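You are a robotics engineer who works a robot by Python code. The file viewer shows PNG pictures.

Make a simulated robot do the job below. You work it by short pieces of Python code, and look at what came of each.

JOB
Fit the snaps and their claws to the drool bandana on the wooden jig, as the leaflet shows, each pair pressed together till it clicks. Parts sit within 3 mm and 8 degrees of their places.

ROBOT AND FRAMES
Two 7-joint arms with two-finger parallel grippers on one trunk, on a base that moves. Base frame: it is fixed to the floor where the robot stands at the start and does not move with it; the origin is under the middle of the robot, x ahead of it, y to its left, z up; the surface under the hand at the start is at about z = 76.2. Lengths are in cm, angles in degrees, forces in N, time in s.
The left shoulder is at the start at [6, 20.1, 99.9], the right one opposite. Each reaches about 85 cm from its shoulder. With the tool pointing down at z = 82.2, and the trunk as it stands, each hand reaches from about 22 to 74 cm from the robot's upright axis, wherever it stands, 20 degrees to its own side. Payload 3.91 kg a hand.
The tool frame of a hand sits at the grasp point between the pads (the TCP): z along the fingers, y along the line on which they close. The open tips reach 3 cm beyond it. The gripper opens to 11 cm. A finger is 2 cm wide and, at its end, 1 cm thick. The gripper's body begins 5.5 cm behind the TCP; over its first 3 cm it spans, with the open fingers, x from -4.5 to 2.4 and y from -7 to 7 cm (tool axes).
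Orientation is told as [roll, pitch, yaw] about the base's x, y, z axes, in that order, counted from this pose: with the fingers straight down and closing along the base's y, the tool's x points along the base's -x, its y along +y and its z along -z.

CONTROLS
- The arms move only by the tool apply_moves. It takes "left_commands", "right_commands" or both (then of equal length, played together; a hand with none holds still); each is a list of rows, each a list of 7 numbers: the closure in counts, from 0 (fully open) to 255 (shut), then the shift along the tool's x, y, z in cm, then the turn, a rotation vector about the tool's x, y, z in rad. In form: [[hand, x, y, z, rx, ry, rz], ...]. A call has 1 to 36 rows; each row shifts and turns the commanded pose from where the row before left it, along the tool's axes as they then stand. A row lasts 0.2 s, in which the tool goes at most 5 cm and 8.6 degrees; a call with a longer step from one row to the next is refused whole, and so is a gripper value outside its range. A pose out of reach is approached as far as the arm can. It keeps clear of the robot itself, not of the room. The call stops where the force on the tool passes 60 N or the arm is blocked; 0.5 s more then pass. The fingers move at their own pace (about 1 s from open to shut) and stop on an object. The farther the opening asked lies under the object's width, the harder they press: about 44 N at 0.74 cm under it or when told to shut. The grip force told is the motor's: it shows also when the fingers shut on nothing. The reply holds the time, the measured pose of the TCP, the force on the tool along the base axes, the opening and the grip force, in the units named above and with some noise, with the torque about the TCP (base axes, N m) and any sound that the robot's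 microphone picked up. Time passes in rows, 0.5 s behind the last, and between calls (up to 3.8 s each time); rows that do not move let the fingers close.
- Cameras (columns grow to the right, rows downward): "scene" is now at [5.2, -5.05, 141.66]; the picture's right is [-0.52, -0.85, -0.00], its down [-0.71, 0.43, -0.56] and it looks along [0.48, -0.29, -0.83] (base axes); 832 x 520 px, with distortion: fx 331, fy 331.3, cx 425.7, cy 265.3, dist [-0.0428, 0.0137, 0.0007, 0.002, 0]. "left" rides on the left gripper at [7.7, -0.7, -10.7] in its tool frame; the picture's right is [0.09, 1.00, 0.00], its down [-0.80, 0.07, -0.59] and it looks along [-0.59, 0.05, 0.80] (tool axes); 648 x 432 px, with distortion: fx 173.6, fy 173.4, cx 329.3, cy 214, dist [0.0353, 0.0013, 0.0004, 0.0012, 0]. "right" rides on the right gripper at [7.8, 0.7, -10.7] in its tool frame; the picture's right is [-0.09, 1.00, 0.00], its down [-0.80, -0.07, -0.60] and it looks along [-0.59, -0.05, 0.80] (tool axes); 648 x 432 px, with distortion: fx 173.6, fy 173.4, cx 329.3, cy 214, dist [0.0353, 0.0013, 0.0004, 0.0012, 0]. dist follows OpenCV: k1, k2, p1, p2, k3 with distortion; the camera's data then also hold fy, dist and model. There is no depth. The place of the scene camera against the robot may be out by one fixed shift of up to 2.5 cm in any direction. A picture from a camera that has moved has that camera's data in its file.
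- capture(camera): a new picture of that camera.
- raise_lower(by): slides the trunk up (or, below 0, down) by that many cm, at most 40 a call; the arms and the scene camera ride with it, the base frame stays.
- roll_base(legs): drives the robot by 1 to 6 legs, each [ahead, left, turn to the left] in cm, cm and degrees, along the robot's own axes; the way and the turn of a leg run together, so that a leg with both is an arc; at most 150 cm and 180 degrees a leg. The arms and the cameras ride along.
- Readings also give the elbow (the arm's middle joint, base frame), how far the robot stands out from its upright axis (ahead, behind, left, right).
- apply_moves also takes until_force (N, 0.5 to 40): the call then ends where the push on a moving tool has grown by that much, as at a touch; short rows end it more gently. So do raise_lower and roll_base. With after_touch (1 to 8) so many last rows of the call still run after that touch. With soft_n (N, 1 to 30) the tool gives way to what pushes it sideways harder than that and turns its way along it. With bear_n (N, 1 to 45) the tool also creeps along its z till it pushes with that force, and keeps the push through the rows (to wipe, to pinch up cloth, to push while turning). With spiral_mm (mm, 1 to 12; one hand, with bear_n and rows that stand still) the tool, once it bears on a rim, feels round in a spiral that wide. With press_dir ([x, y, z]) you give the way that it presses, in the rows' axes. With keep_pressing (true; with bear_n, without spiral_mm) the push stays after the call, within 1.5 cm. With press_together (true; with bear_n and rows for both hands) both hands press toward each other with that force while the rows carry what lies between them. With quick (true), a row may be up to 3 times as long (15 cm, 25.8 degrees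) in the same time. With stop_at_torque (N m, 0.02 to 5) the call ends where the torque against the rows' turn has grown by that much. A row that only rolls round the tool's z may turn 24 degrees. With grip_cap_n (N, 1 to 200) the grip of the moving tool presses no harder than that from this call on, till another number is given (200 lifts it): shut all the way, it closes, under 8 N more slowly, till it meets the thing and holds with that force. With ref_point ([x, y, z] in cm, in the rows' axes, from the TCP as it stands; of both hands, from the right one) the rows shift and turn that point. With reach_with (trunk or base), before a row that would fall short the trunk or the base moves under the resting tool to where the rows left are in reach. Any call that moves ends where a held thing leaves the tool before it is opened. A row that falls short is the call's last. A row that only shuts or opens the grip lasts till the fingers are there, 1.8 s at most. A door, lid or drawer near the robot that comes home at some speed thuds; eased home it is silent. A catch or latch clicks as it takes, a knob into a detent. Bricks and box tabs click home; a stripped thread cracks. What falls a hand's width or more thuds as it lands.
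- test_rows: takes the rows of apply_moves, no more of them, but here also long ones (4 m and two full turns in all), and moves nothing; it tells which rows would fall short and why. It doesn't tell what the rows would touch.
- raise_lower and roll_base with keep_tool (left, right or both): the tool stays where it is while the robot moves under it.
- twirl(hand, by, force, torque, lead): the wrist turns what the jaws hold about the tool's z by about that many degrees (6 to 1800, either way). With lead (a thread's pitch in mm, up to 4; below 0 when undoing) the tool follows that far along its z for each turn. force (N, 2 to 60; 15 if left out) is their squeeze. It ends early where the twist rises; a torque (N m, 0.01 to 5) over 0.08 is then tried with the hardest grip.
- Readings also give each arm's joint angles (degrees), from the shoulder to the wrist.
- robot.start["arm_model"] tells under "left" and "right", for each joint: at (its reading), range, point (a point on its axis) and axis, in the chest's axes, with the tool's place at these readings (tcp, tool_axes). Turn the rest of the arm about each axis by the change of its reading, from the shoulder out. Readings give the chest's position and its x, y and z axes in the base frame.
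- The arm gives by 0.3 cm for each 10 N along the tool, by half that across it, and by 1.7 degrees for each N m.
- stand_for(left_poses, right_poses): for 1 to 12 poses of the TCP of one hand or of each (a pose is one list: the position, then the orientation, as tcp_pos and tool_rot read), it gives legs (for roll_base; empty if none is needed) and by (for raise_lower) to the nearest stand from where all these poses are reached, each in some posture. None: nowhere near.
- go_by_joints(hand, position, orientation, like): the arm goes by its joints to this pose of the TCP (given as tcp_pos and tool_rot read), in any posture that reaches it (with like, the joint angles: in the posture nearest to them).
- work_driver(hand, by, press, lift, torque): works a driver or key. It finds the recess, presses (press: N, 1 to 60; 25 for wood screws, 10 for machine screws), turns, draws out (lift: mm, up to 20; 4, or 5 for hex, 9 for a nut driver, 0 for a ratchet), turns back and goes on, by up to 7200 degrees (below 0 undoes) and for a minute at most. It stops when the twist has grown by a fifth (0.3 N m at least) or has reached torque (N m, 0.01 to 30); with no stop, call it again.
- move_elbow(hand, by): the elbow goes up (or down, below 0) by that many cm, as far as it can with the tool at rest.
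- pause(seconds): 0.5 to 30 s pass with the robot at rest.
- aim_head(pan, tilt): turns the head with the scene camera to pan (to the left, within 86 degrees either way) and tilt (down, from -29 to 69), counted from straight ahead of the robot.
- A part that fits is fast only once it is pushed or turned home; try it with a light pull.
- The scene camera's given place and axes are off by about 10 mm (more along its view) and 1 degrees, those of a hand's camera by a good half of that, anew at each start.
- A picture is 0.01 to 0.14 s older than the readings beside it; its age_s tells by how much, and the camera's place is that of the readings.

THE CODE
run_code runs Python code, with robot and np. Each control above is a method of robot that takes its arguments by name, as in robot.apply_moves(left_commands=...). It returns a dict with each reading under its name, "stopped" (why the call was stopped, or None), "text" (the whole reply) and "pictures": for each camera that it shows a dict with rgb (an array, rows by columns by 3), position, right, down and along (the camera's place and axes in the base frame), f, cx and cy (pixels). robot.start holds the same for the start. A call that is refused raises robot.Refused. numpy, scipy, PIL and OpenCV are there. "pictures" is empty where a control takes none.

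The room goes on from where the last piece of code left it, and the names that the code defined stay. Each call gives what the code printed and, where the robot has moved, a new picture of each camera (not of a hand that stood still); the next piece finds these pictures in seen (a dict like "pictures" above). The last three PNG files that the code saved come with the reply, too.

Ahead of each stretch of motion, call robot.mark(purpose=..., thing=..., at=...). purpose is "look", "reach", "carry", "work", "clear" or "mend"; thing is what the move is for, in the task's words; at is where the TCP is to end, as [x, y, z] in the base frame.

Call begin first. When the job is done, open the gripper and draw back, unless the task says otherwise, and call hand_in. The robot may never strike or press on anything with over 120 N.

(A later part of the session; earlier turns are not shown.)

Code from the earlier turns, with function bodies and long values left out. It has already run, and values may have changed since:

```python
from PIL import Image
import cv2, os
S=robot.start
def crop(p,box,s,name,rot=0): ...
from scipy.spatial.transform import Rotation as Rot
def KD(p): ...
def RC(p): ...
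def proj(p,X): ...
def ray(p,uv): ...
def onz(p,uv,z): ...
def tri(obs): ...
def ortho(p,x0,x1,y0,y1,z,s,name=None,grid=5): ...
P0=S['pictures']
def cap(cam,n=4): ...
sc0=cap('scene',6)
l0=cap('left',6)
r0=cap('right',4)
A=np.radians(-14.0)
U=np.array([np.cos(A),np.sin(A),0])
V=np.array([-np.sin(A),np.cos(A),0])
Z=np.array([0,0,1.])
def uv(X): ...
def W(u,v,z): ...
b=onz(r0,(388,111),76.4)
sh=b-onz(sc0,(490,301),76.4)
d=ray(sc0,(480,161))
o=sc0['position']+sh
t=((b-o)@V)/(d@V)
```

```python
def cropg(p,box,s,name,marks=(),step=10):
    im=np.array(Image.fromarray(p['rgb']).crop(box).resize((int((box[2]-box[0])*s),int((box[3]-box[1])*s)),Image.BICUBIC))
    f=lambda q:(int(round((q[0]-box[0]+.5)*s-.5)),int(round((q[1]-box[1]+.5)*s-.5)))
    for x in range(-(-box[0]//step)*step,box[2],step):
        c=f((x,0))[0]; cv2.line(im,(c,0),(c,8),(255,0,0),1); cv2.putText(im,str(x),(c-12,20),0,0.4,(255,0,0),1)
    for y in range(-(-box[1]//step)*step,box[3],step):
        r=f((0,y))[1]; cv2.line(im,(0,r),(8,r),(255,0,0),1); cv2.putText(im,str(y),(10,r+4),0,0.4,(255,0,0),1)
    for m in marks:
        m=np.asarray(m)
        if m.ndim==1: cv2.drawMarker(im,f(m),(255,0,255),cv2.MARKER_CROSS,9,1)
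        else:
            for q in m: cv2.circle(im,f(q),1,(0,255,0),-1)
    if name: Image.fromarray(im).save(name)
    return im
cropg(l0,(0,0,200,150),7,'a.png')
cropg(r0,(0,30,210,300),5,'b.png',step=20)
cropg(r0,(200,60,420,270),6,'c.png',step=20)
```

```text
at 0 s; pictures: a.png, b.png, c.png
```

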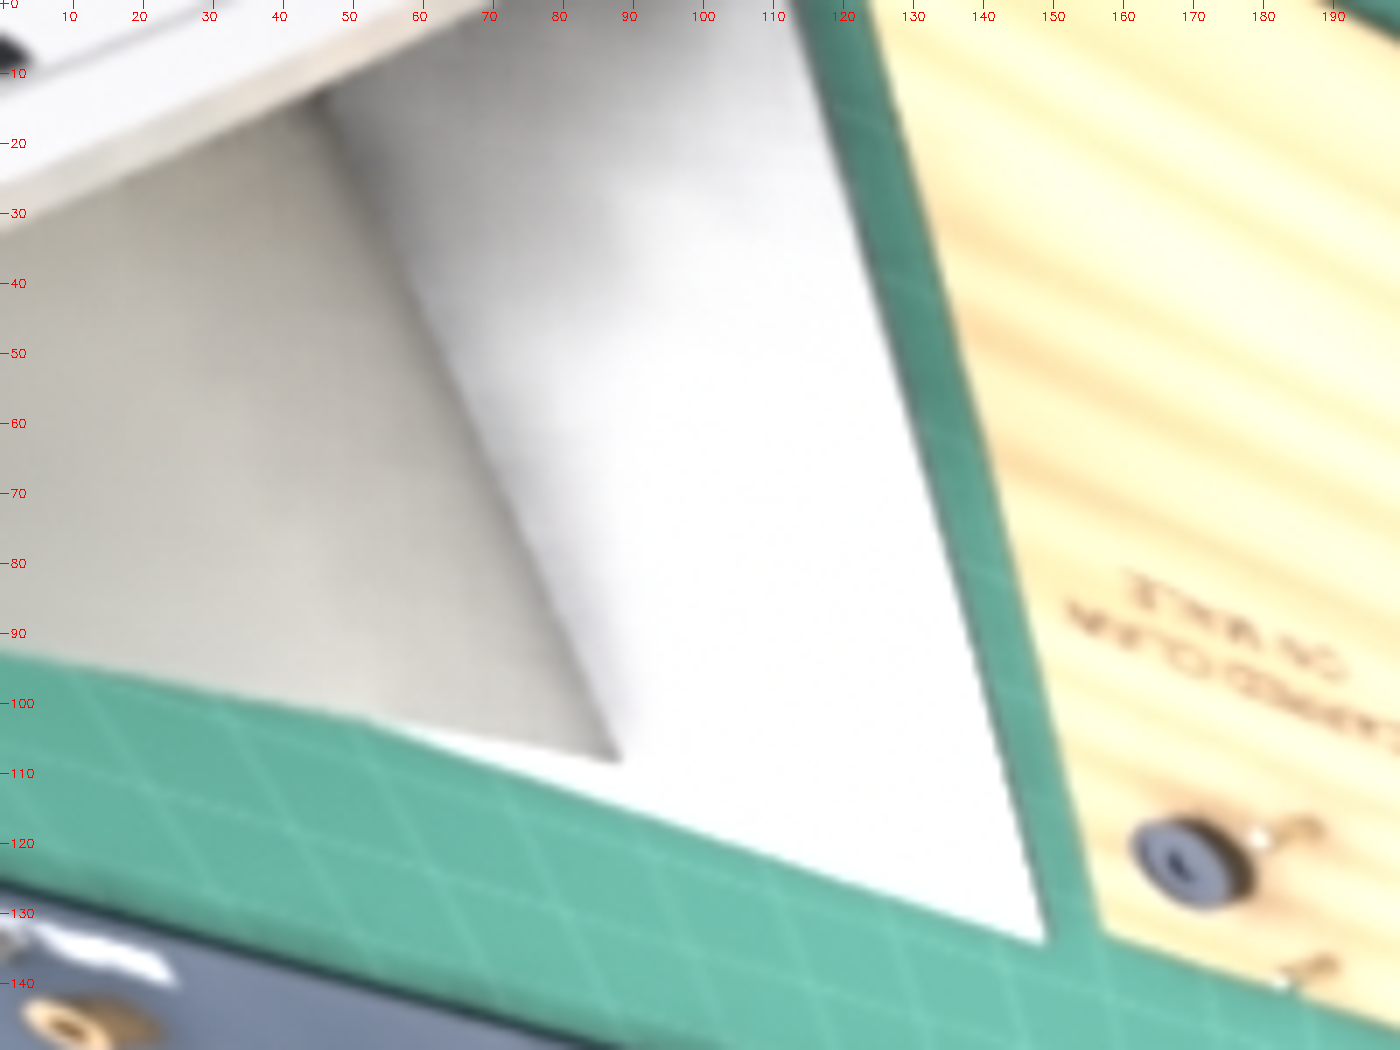

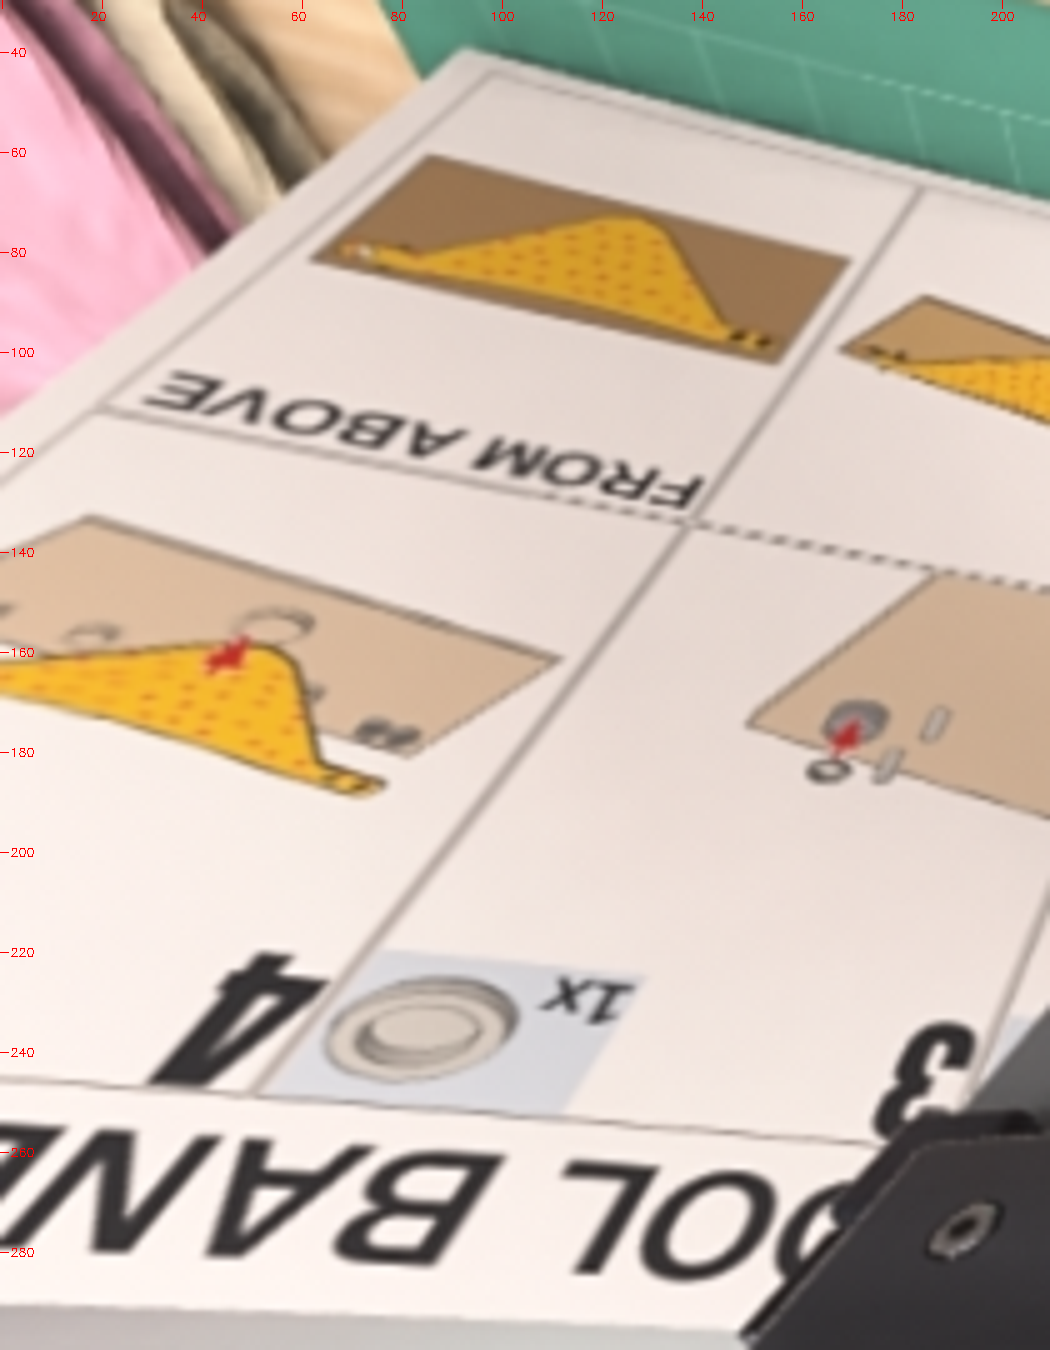

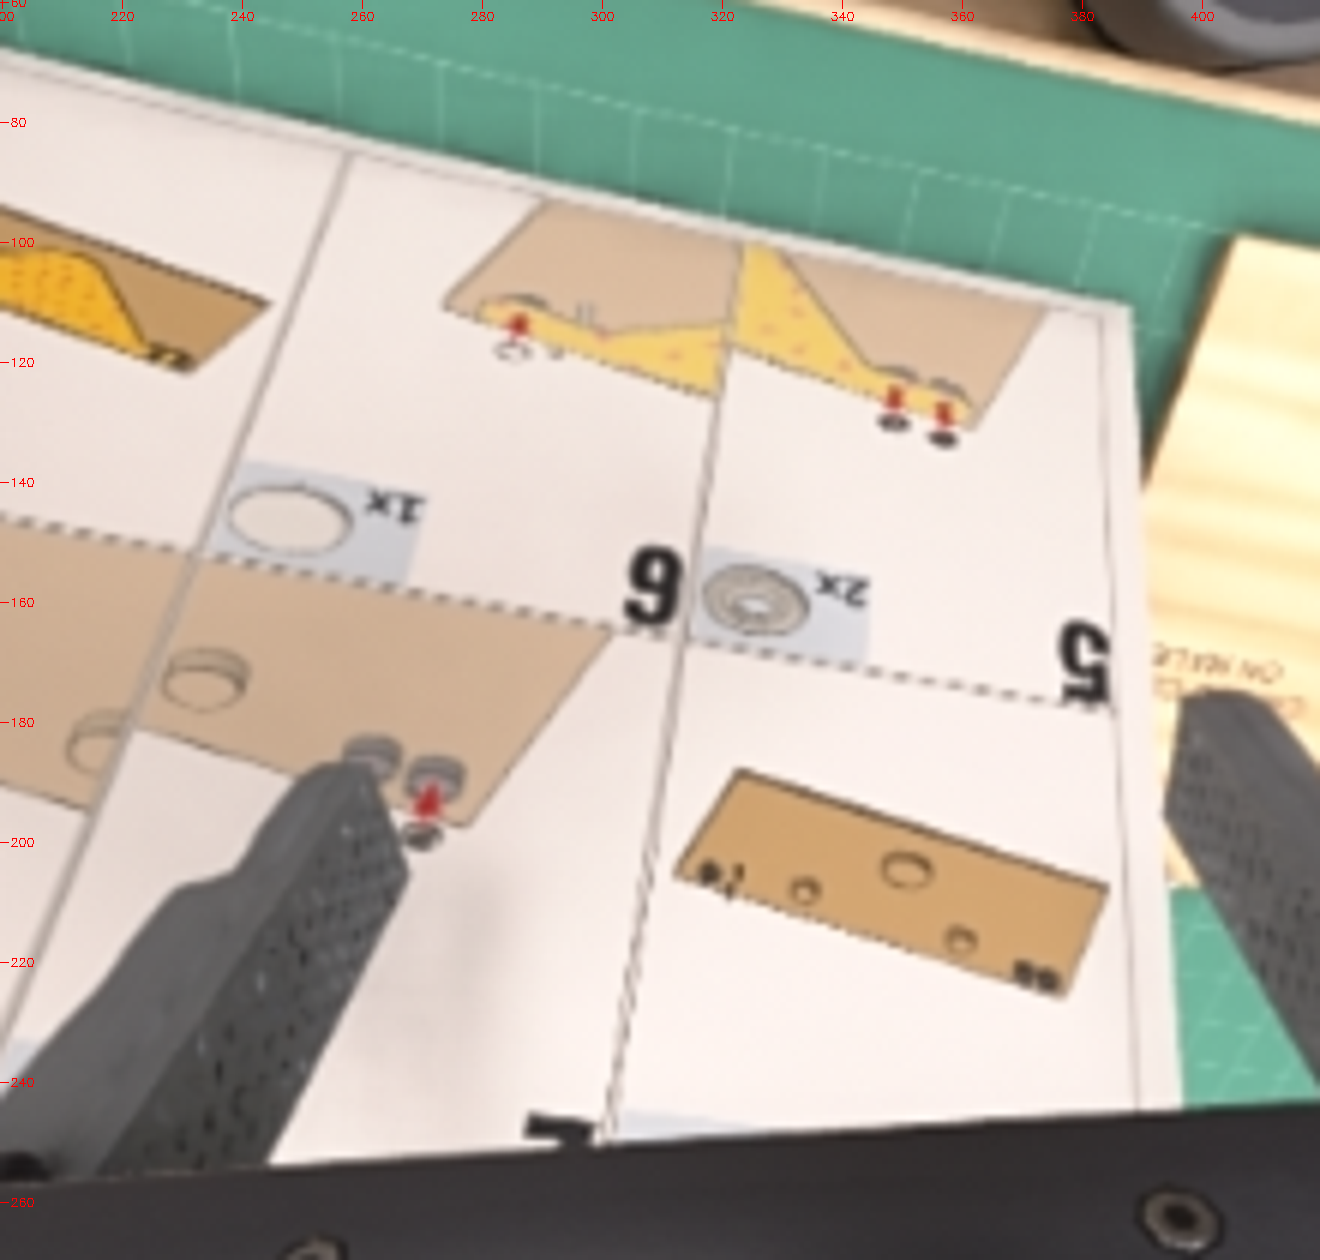

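```python
from scipy.optimize import least_squares
obs={(0,0):(383,112),(1,0):(323.5,99.5),(2,0):(257.5,84.5),(3,0):(183.5,66.5),(4,0):(98,43.5),(0,1):(385,177.5),(1,1):(313.5,166),(2,1):(232,151.5),(3,1):(137,134),(4,1):(19,111),(3,2):(50,248)}
def model(x,i,j):
    a,l,w,h=x[2:6]; e1=np.array([np.sin(a),-np.cos(a),0]); e2=np.array([np.cos(a)*np.sin(l),np.sin(a)*np.sin(l),np.cos(l)])
    return np.array([x[0],x[1],77.1])+e1*w*i+e2*h*j
res=least_squares(lambda x:np.concatenate([proj(r0,model(x,*k))-v for k,v in obs.items()]),[29,-35,-.25,.4,10,12]); x=res.x
print(x,np.degrees(x[2:4]),np.abs(res.fun).max())
n=np.cross(model(x,1,0)-model(x,0,0),model(x,0,1)-model(x,0,0)); n/=np.linalg.norm(n)
def onpl(p,px,o,n): d=ray(p,px); return p['position']+d*((o-p['position'])@n)/(d@n)
for px in [(0,290),(148,295),(388,111),(396.5,244),(93,39)]: print(px,uv(onpl(r0,px,model(x,0,0),n)))
for px in [(0,26),(0,33),(57,0)]: print(px,uv(onpl(l0,px,W(0,-26.0,0),V)))
print('foot',uv(onz(l0,(149,134),76.5)),uv(onz(l0,(88,108),76.5)))
print('TL scene',uv(onpl({**sc0,'position':sc0['position']+sh},(480,161),model(x,0,0),n)))
s1={**sc0,'position':sc0['position']+sh}
print('wheel',[uv(a) if i==0 else a for i,a in enumerate(tri([(s1,(218,203)),(r0,(645,338))]))])
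print('machine base',uv(onz(r0,(577,211),76.2)),uv(onz(r0,(515,258),76.2)),uv(onz(l0,(391,183),76.2)))
for nm,a,b in [('L1',(353.5,184.5),(543.5,218.3)),('L2',(343.5,181),(532,216.7)),('big',(280,99),(503,161))]:
    X,e=tri([(l0,a),(r0,b)]); print(nm,uv(X),e)
cropg(sc0,(120,150,320,340),6,'a.png',step=20)
cropg(l0,(290,130,540,300),5,'b.png',step=20)
cropg(sc0,(500,30,680,240),6,'c.png',step=20)
```

```text
[ 28.58 -35.12  -0.26   0.53  10.31  13.46] [-15.13  30.4 ] 0.8180995596756588
(0, 290) [ 50.85 -59.19 103.09]
(148, 295) [ 51.01 -49.86 103.05]
(388, 111) [ 36.02 -26.25  76.71]
(396.5, 244) [ 47.78 -26.42  96.75]
(93, 39) [ 35.06 -69.2   76.51]
(0, 26) [ 43.86 -26.    88.56]
(0, 33) [ 44.38 -26.    88.84]
(57, 0) [ 40.63 -26.    82.95]
foot [ 56.02 -26.18  76.5 ] [ 54.77 -34.49  76.5 ]
TL scene [ 51.29 -26.33 102.73]
wheel [array([61.82, 22.27, 97.15]), [array([-0.2, -0.7]), array([-0.2, -0.9])]]
machine base [49.73 24.17 76.2 ] [67.01 23.88 76.2 ] [49.7  24.07 76.2 ]
L1 [51.56 14.99 78.84] [array([ 0.4, -0.9]), array([-0.5,  0.9])]
L2 [51.63 12.63 78.6 ] [array([ 0.3, -0.8]), array([-0.4,  0.7])]
big [41.06 -3.01 78.65] [array([ 0.6, -2.5]), array([-1.4,  2. ])]
at 0 s; pictures: a.png, b.png, c.png
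```

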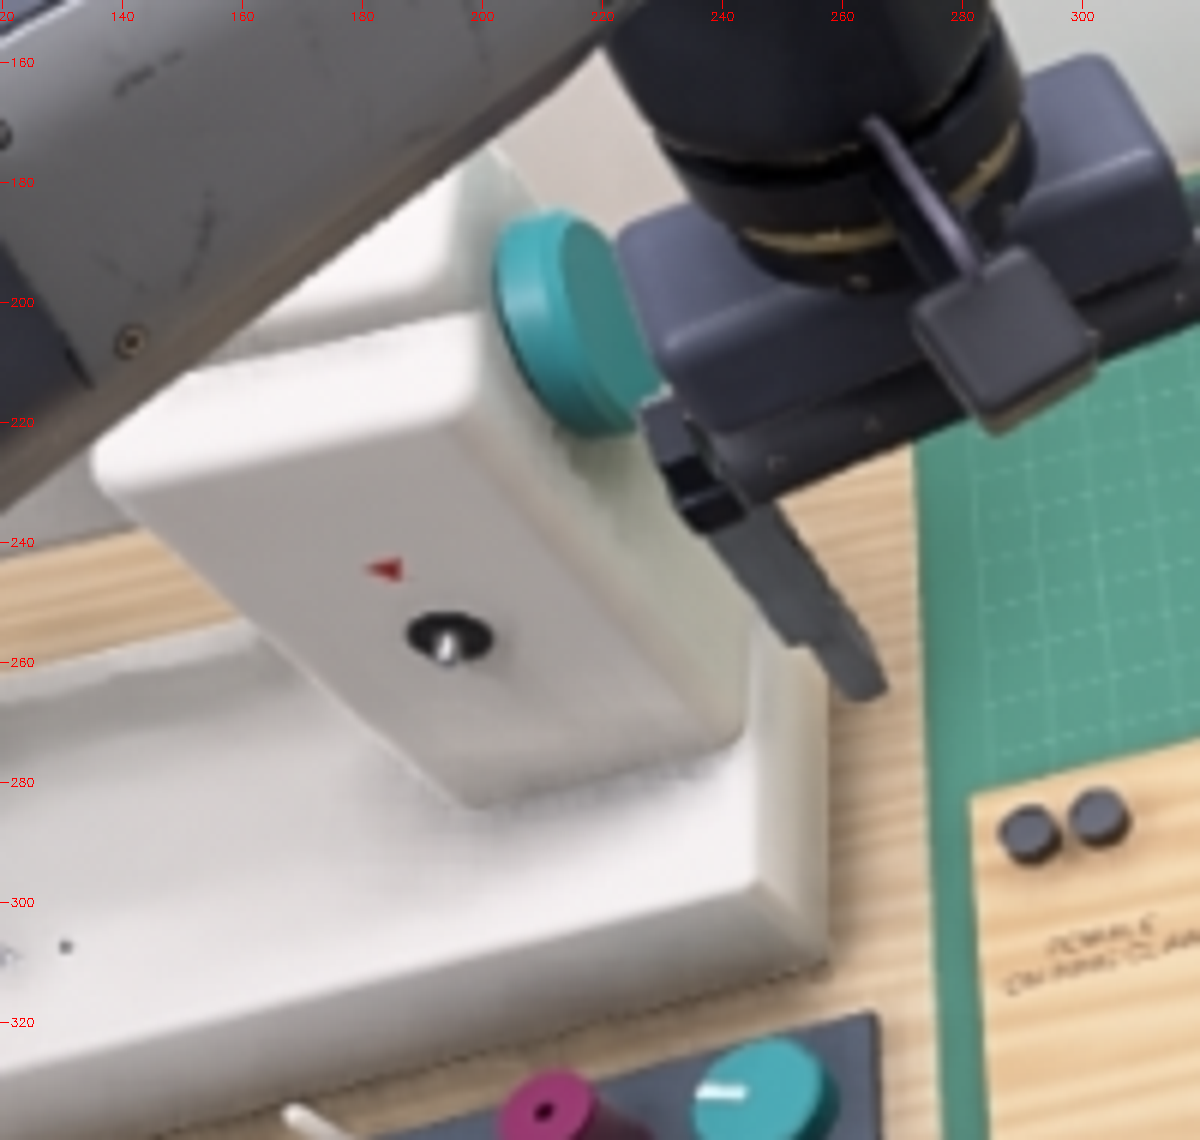

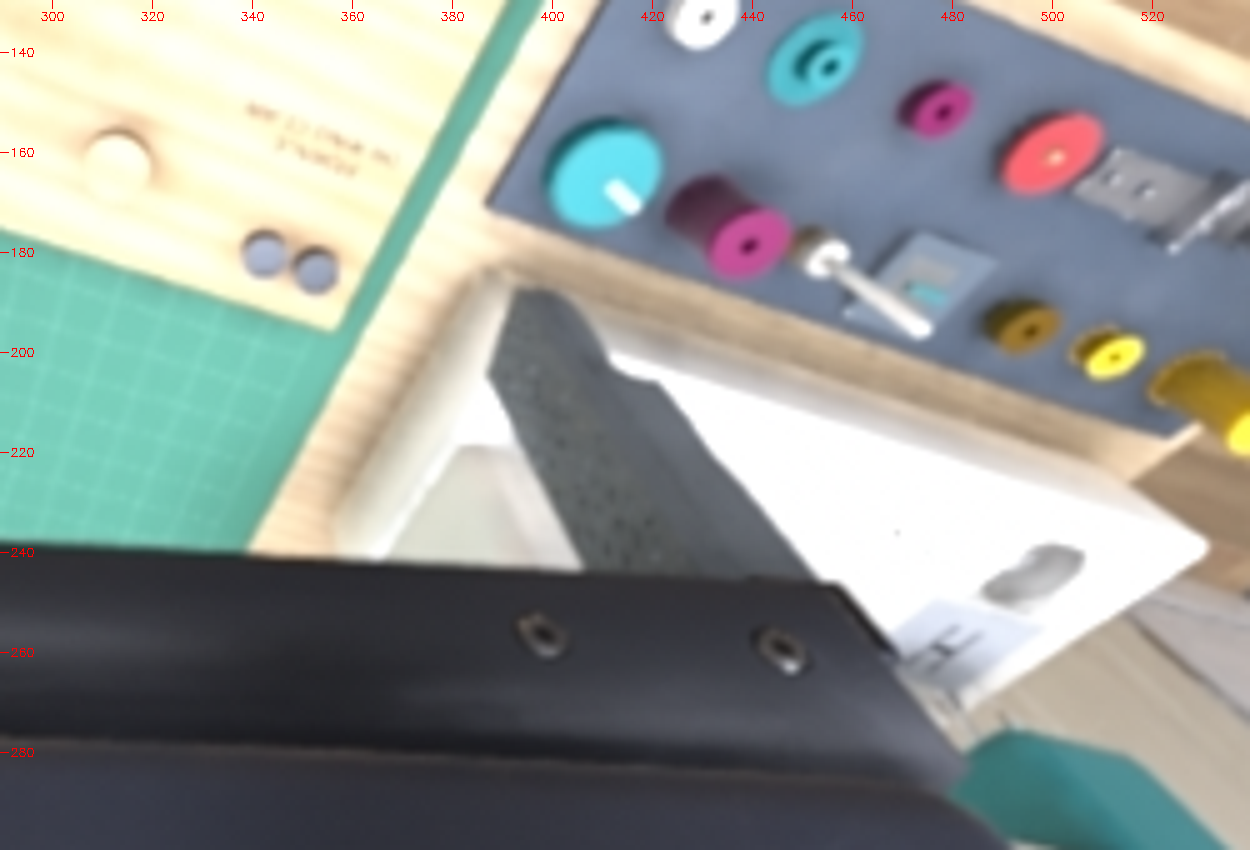

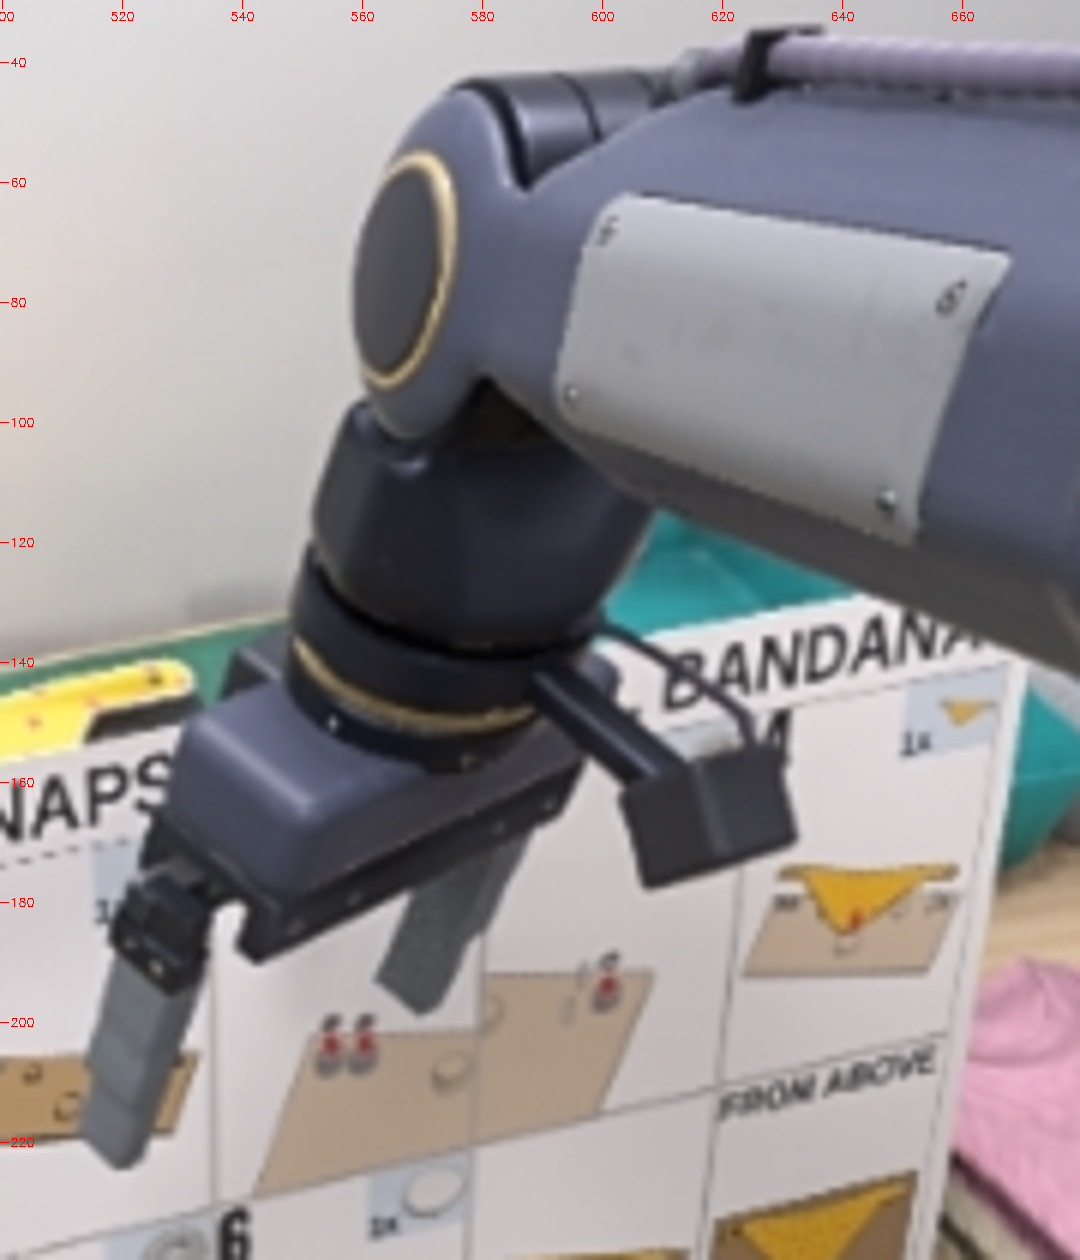

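```python
print('wall',[uv(onz(s1,px,0)) for px in [(700,385),(770,450),(830,500)]])
print('shelf',[[uv(onz(s1,px,z)) for px in [(240,425),(400,372),(570,325)]] for z in (12,20,30)])
for i in range(5):
    p=robot.capture(camera='left')['pictures']['left']; print(p['position'],np.round(p['along'],4).tolist())
R0=np.diag([-1.,1,-1])
def Rtool(rpy): return Rot.from_euler('xyz',rpy,degrees=True).as_matrix()@R0
def rpy(R): return Rot.from_matrix(R@R0.T).as_euler('xyz',degrees=True)
for h in ('left','right'):
    R=Rtool(S[h+'_tool_rot']); p=P0[h]
    print(h,R.T@(p['position']-S[h+'_tcp_pos']),np.round(RC(p)@R,4).tolist())
poses=[list(W(u,v,z))+[0,0,76] for u,v,z in [(66,-21,80),(52,15,82),(52,-21,82),(65,-48,80),(65,-56,80),(82.5,-23,81)]]
print(robot.stand_for(left_poses=poses))
```

```text
wall [array([   5.77, -123.04,    0.  ]), array([ -22.09, -130.8 ,    0.  ]), array([ -40.  , -137.28,    0.  ])]
shelf [[array([44.69, 56.84, 12.  ]), array([46.17, -3.84, 12.  ]), array([ 43.49, -77.64,  12.  ])], [array([42.39, 53.2 , 20.  ]), array([43.77, -3.74, 20.  ]), array([ 41.26, -72.98,  20.  ])], [array([39.51, 48.65, 30.  ]), array([40.78, -3.61, 30.  ]), array([ 38.48, -67.16,  30.  ])]]
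[ 36.73  -4.99 113.93] [0.5909, 0.0541, -0.805]
[ 36.73  -4.99 113.93] [0.5909, 0.0541, -0.805]
[ 36.73  -4.99 113.93] [0.5909, 0.0541, -0.805]
[ 36.73  -4.99 113.93] [0.5909, 0.0541, -0.805]
[ 36.73  -4.99 113.93] [0.5909, 0.0541, -0.805]
left [  7.68  -0.62 -10.85] [[0.0861, 0.9963, 0.0011], [-0.8021, 0.07, -0.5932], [-0.591, 0.0503, 0.8052]]
right [  7.51   0.78 -10.76] [[-0.0893, 0.9959, -0.0008], [-0.8015, -0.0724, -0.5936], [-0.5913, -0.0524, 0.8047]]
{'stopped': None, 'text': 'legs: [[7.5, -15.0, 0.0], [0.0, 0.0, -90.0]]\nby: 10.0', 'legs': [[7.5, -15.0, 0.0], [0.0, 0.0, -90.0]], 'by': 10.0, 'pictures': {}}
at 0 s; pictures: scene
```

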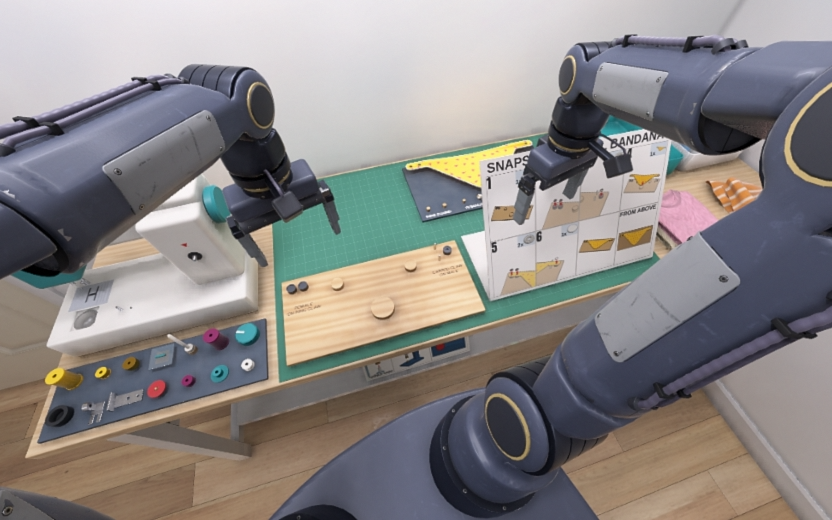

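```python
def brief(r,h='left'):
    global last
    last=r
    print('t',r['time'],'stop',r['stopped'],'| uvz',uv(r[h+'_tcp_pos']),'rot',r[h+'_tool_rot'],'F',r[h+'_contact_force'],'T',r[h+'_torque'],'gap',r[h+'_finger_gap'],'grip',r[h+'_gripper_force'],'\n  elbow',uv(r[h+'_elbow']),'q',r[h+'_joint angles'],'chest',r['chest position'],'base',r['robot x, y, heading'])
    ex={k:v for k,v in r.items() if k not in S and k!='pictures'}
    if ex: print('  extra',ex)
robot.mark(purpose='reach',thing='ring claws on the parts mat',at=list(W(51.5,-51.3,116)))
r=robot.raise_lower(by=13); brief(r)
r=robot.roll_base(legs=[[2,-34,-30]]); brief(r); print(r['text'])
```

```text
t 2.1 stop None | uvz [ 44.13   6.65 116.03] rot [0.2, 0.1, 0.1] F [-0.3, 0.0, -0.5] T [0.0, 0.01, 0.0] gap 10.99 grip 0.1 
  elbow [ 16.77  20.62 142.69] q [-42.4, 37.9, -5.4, 76.3, -12.7, 78.8, 41.6] chest [0.16, -0.04, 112.87] base [-0.12, -0.05, 0.2]
t 4.7 stop None | uvz [ 42.66 -50.41 116.16] rot [0.1, 0.2, -30.4] F [0.8, -0.1, 0.3] T [0.0, -0.02, -0.02] gap 10.99 grip 0.1 
  elbow [ 26.64 -24.6  142.73] q [-42.4, 37.9, -5.4, 76.2, -12.7, 78.9, 41.6] chest [-6.81, -33.34, 112.93] base [-6.98, -33.27, -30.2]
time: 4.7
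left_tcp_pos: [29.2, -59.23, 116.16]
left_tool_rot: [0.1, 0.2, -30.4]
left_contact_force: [0.8, -0.1, 0.3]
left_torque: [0.0, -0.02, -0.02]
left_finger_gap: 10.99
left_gripper_force: 0.1
left_joint angles: [-42.4, 37.9, -5.4, 76.2, -12.7, 78.9, 41.6]
left_elbow: [19.9, -30.31, 142.73]
right_tcp_pos: [-2.17, -87.62, 113.62]
right_tool_rot: [0.2, 0.2, -30.4]
right_contact_force: [0.5, 0.0, 0.7]
right_torque: [0.0, 0.03, 0.0]
right_finger_gap: 11.0
right_gripper_force: 0.0
right_joint angles: [10.2, -1.7, -20.7, 101.5, -18.8, 70.5, -26.1]
right_elbow: [-18.53, -63.0, 144.44]
trunk travel left (down, up): [-57.3, 1.7]
robot x, y, heading: [-6.98, -33.27, -30.2]
stands out: [49.7, 28.7, 29.7, 51.6]
chest position: [-6.81, -33.34, 112.93]
chest axes: [[0.8631, -0.505, -0.0014], [0.505, 0.8631, 0.0014], [0.0005, -0.0019, 1.0]]
head pan, tilt: [-31.5, 55.8]
at 5 s; pictures: scene, right, left
```

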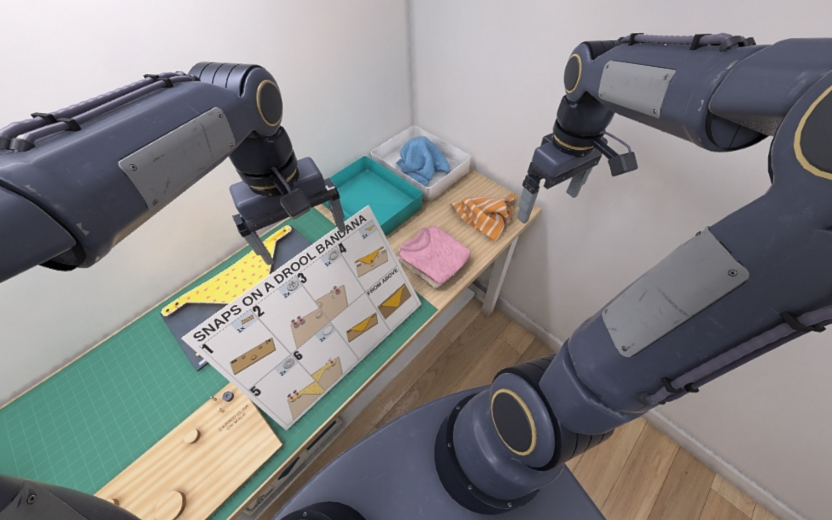

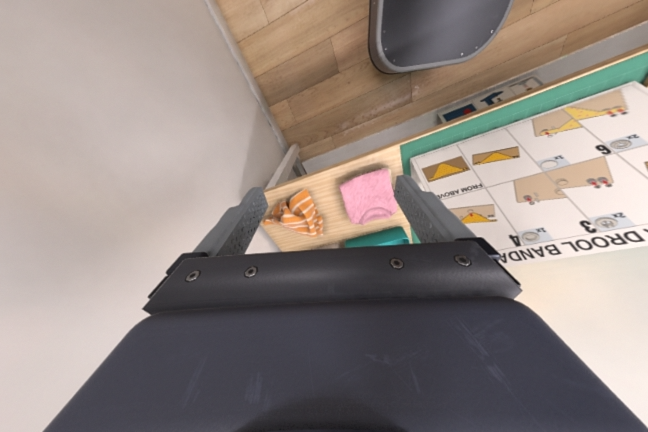

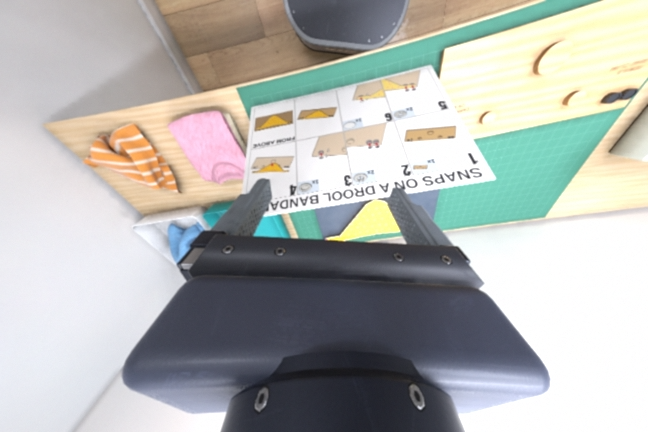

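```python
sc1=cap('scene',5); l1=cap('left',5); r1=cap('right',5)
def rect(p,s=30):
    i=np.arange(-0.1,4.1,1/(s*10.31)); j=np.arange(2.3,-0.1,-1/(s*13.46)); I,J=np.meshgrid(i,j)
    o=model(x,0,0); X=o+I[...,None]*(model(x,1,0)-o)+J[...,None]*(model(x,0,1)-o)
    q=proj(p,X).astype(np.float32); return cv2.remap(p['rgb'],q[...,0],q[...,1],cv2.INTER_CUBIC)
Image.fromarray(rect(l1,34)).save('a.png')
cropg(r1,(280,20,648,200),4,'b.png',step=20)
cropg(sc1,(220,230,540,520),4,'c.png',step=20)
```

```text
at 5 s; pictures: a.png, b.png, c.png
```

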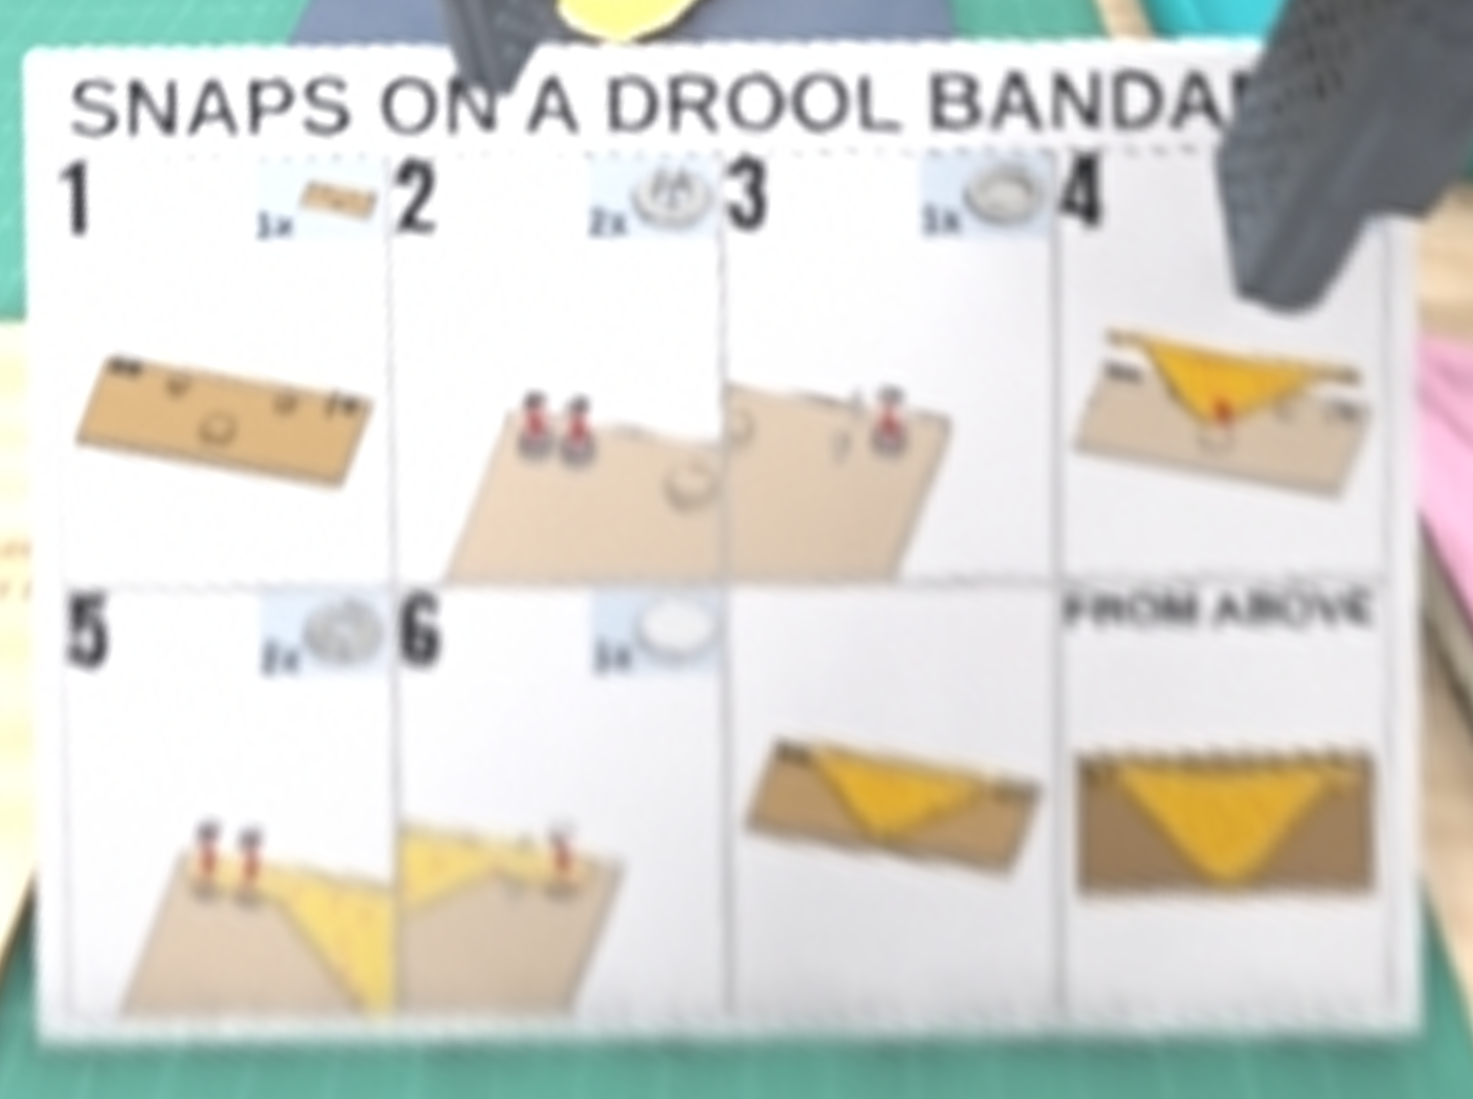

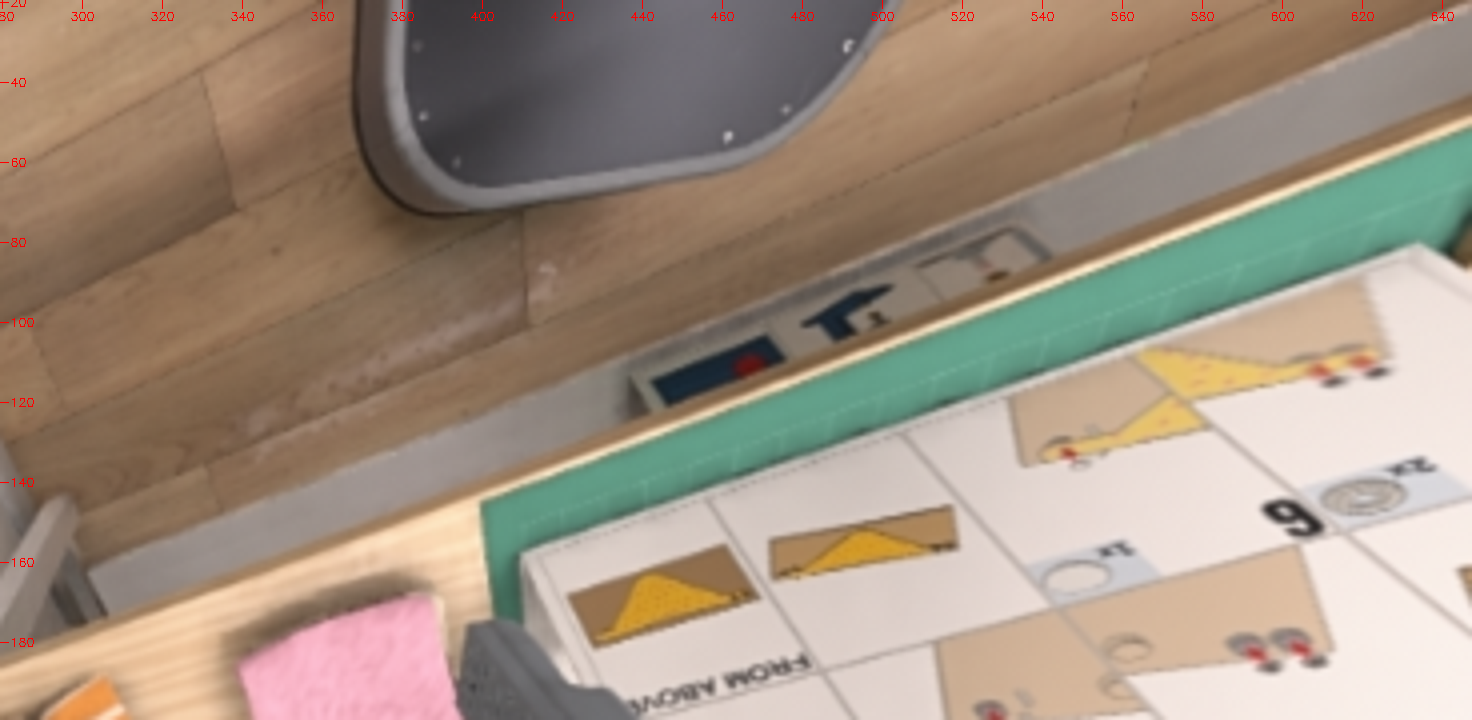

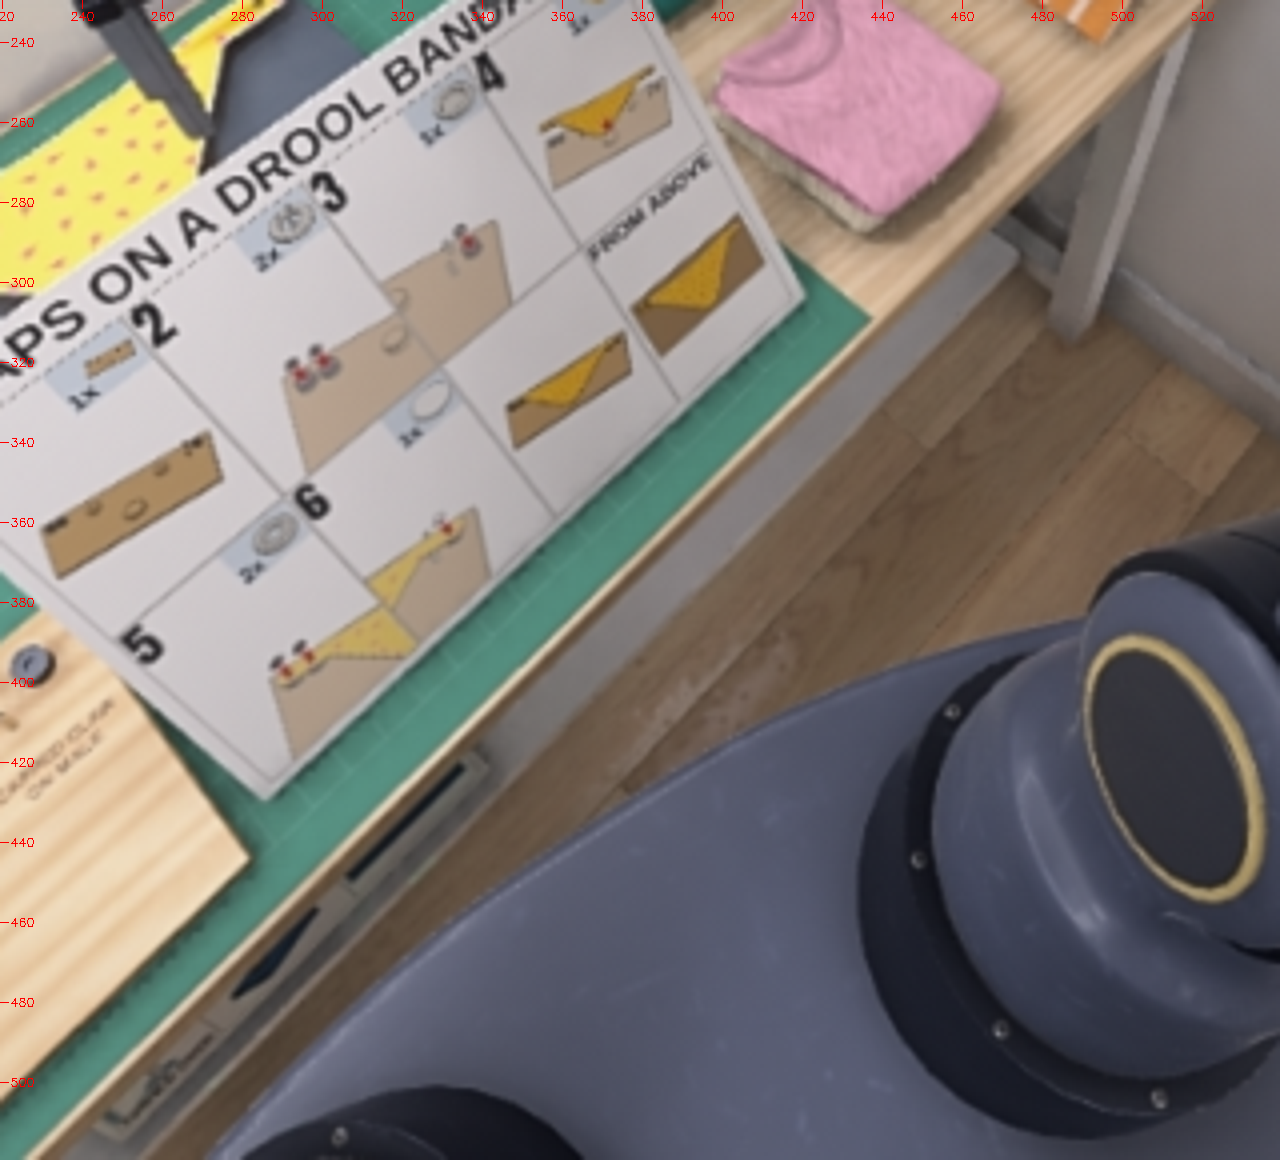

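```python
for a,b,c in [((470,351),(436,112),(341.5,421)),((367,381),(533,74),(246,514))]:
    X,e=tri([(s1,a),(r1,b),(sc1,c)]); print(uv(X),e)
for z in (12,15,18): print(z,[uv(onz(r1,px,z)) for px in [(302,161),(420,114),(565,54)]])
print('base',[[uv(onz(r1,px,z)) for px in [(392,72),(465,62),(480,53)]] for z in (5,25,30)])
print('base',[[uv(onz(l1,px,z)) for px in [(325,53),(365,53),(390,43)]] for z in (5,25,30)])
print('chest',[[uv(onz(sc1,px,z)) for px in [(274,518),(320,472),(380,427)]] for z in (90,95)])
print('edge',[uv(onz(sc1,px,76.2)) for px in [(225,518),(437,312)]],uv(sc1['position']))
```

```text
[ 44.95 -33.08  13.  ] [array([1.3, 1.2]), array([-0.6, -0.2]), array([-2.4, -0.4])]
[46.15  9.06 12.78] [array([0.3, 0.5]), array([-0.1, -0.5]), array([-1. , -0.8])]
12 [array([  42.4 , -113.46,   12.  ]), array([ 43.14, -40.44,  12.  ]), array([43.93, 20.17, 12.  ])]
15 [array([  41.59, -112.64,   15.  ]), array([ 42.3 , -41.57,  15.  ]), array([43.08, 17.43, 15.  ])]
18 [array([  40.77, -111.82,   18.  ]), array([ 41.47, -42.69,  18.  ]), array([42.22, 14.68, 18.  ])]
base [[array([ 19.75, -50.19,   5.  ]), array([ 30.07, -15.97,   5.  ]), array([29.31, -9.71,  5.  ])], [array([ 18.44, -55.62,  25.  ]), array([ 27.03, -27.14,  25.  ]), array([ 26.4 , -21.93,  25.  ])], [array([ 18.11, -56.98,  30.  ]), array([ 26.27, -29.93,  30.  ]), array([ 25.67, -24.98,  30.  ])]]
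base [[array([ 22.7 , -48.37,   5.  ]), array([ 26.77, -28.47,   5.  ]), array([ 25.82, -16.21,   5.  ])], [array([ 24.75, -48.46,  25.  ]), array([ 28.15, -31.83,  25.  ]), array([ 27.36, -21.58,  25.  ])], [array([ 25.26, -48.48,  30.  ]), array([ 28.49, -32.67,  30.  ]), array([ 27.74, -22.93,  30.  ])]]
chest [[array([ 19.73, -20.57,  90.  ]), array([ 19.34, -29.53,  90.  ]), array([ 16.94, -41.21,  90.  ])], [array([ 18.58, -22.09,  95.  ]), array([ 18.22, -30.35,  95.  ]), array([ 16.  , -41.13,  95.  ])]]
edge [array([29.88, -9.88, 76.2 ]), array([ 28.45, -70.5 ,  76.2 ])] [  4.88 -40.15 154.65]
at 5 s; pictures: none, as the robot has not moved
```

```python
r=robot.roll_base(legs=[[8.1,1.3,0]]); brief(r)
robot.mark(purpose='look',thing='wooden jig and parts mat',at=r['left_tcp_pos'])
r=robot.aim_head(pan=36,tilt=58); brief(r)
l2=cap('left',6); sc2=cap('scene',5)
ortho(l2,35,85,-85,-25,77,22,'a.png')
```

```text
t 6.4 stop None | uvz [ 50.86 -51.26 116.2 ] rot [0.1, 0.2, -30.4] F [-1.1, -0.4, -0.5] T [0.02, 0.03, -0.01] gap 10.99 grip 0.1 
  elbow [ 34.41 -25.44 142.85] q [-42.4, 37.9, -5.4, 76.2, -12.7, 78.9, 41.6] chest [0.84, -36.15, 112.88] base [0.67, -35.94, -30.2]
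t 8.2 stop None | uvz [ 50.89 -51.27 116.18] rot [0.1, 0.2, -30.4] F [0.4, 0.0, -0.4] T [0.0, 0.01, -0.01] gap 10.99 grip 0.0 
  elbow [ 34.33 -25.16 142.62] q [-42.4, 37.9, -5.4, 76.2, -12.7, 78.9, 41.6] chest [0.85, -36.15, 112.87] base [0.65, -35.93, -30.2]
at 8 s; pictures: scene, right, left, a.png
```

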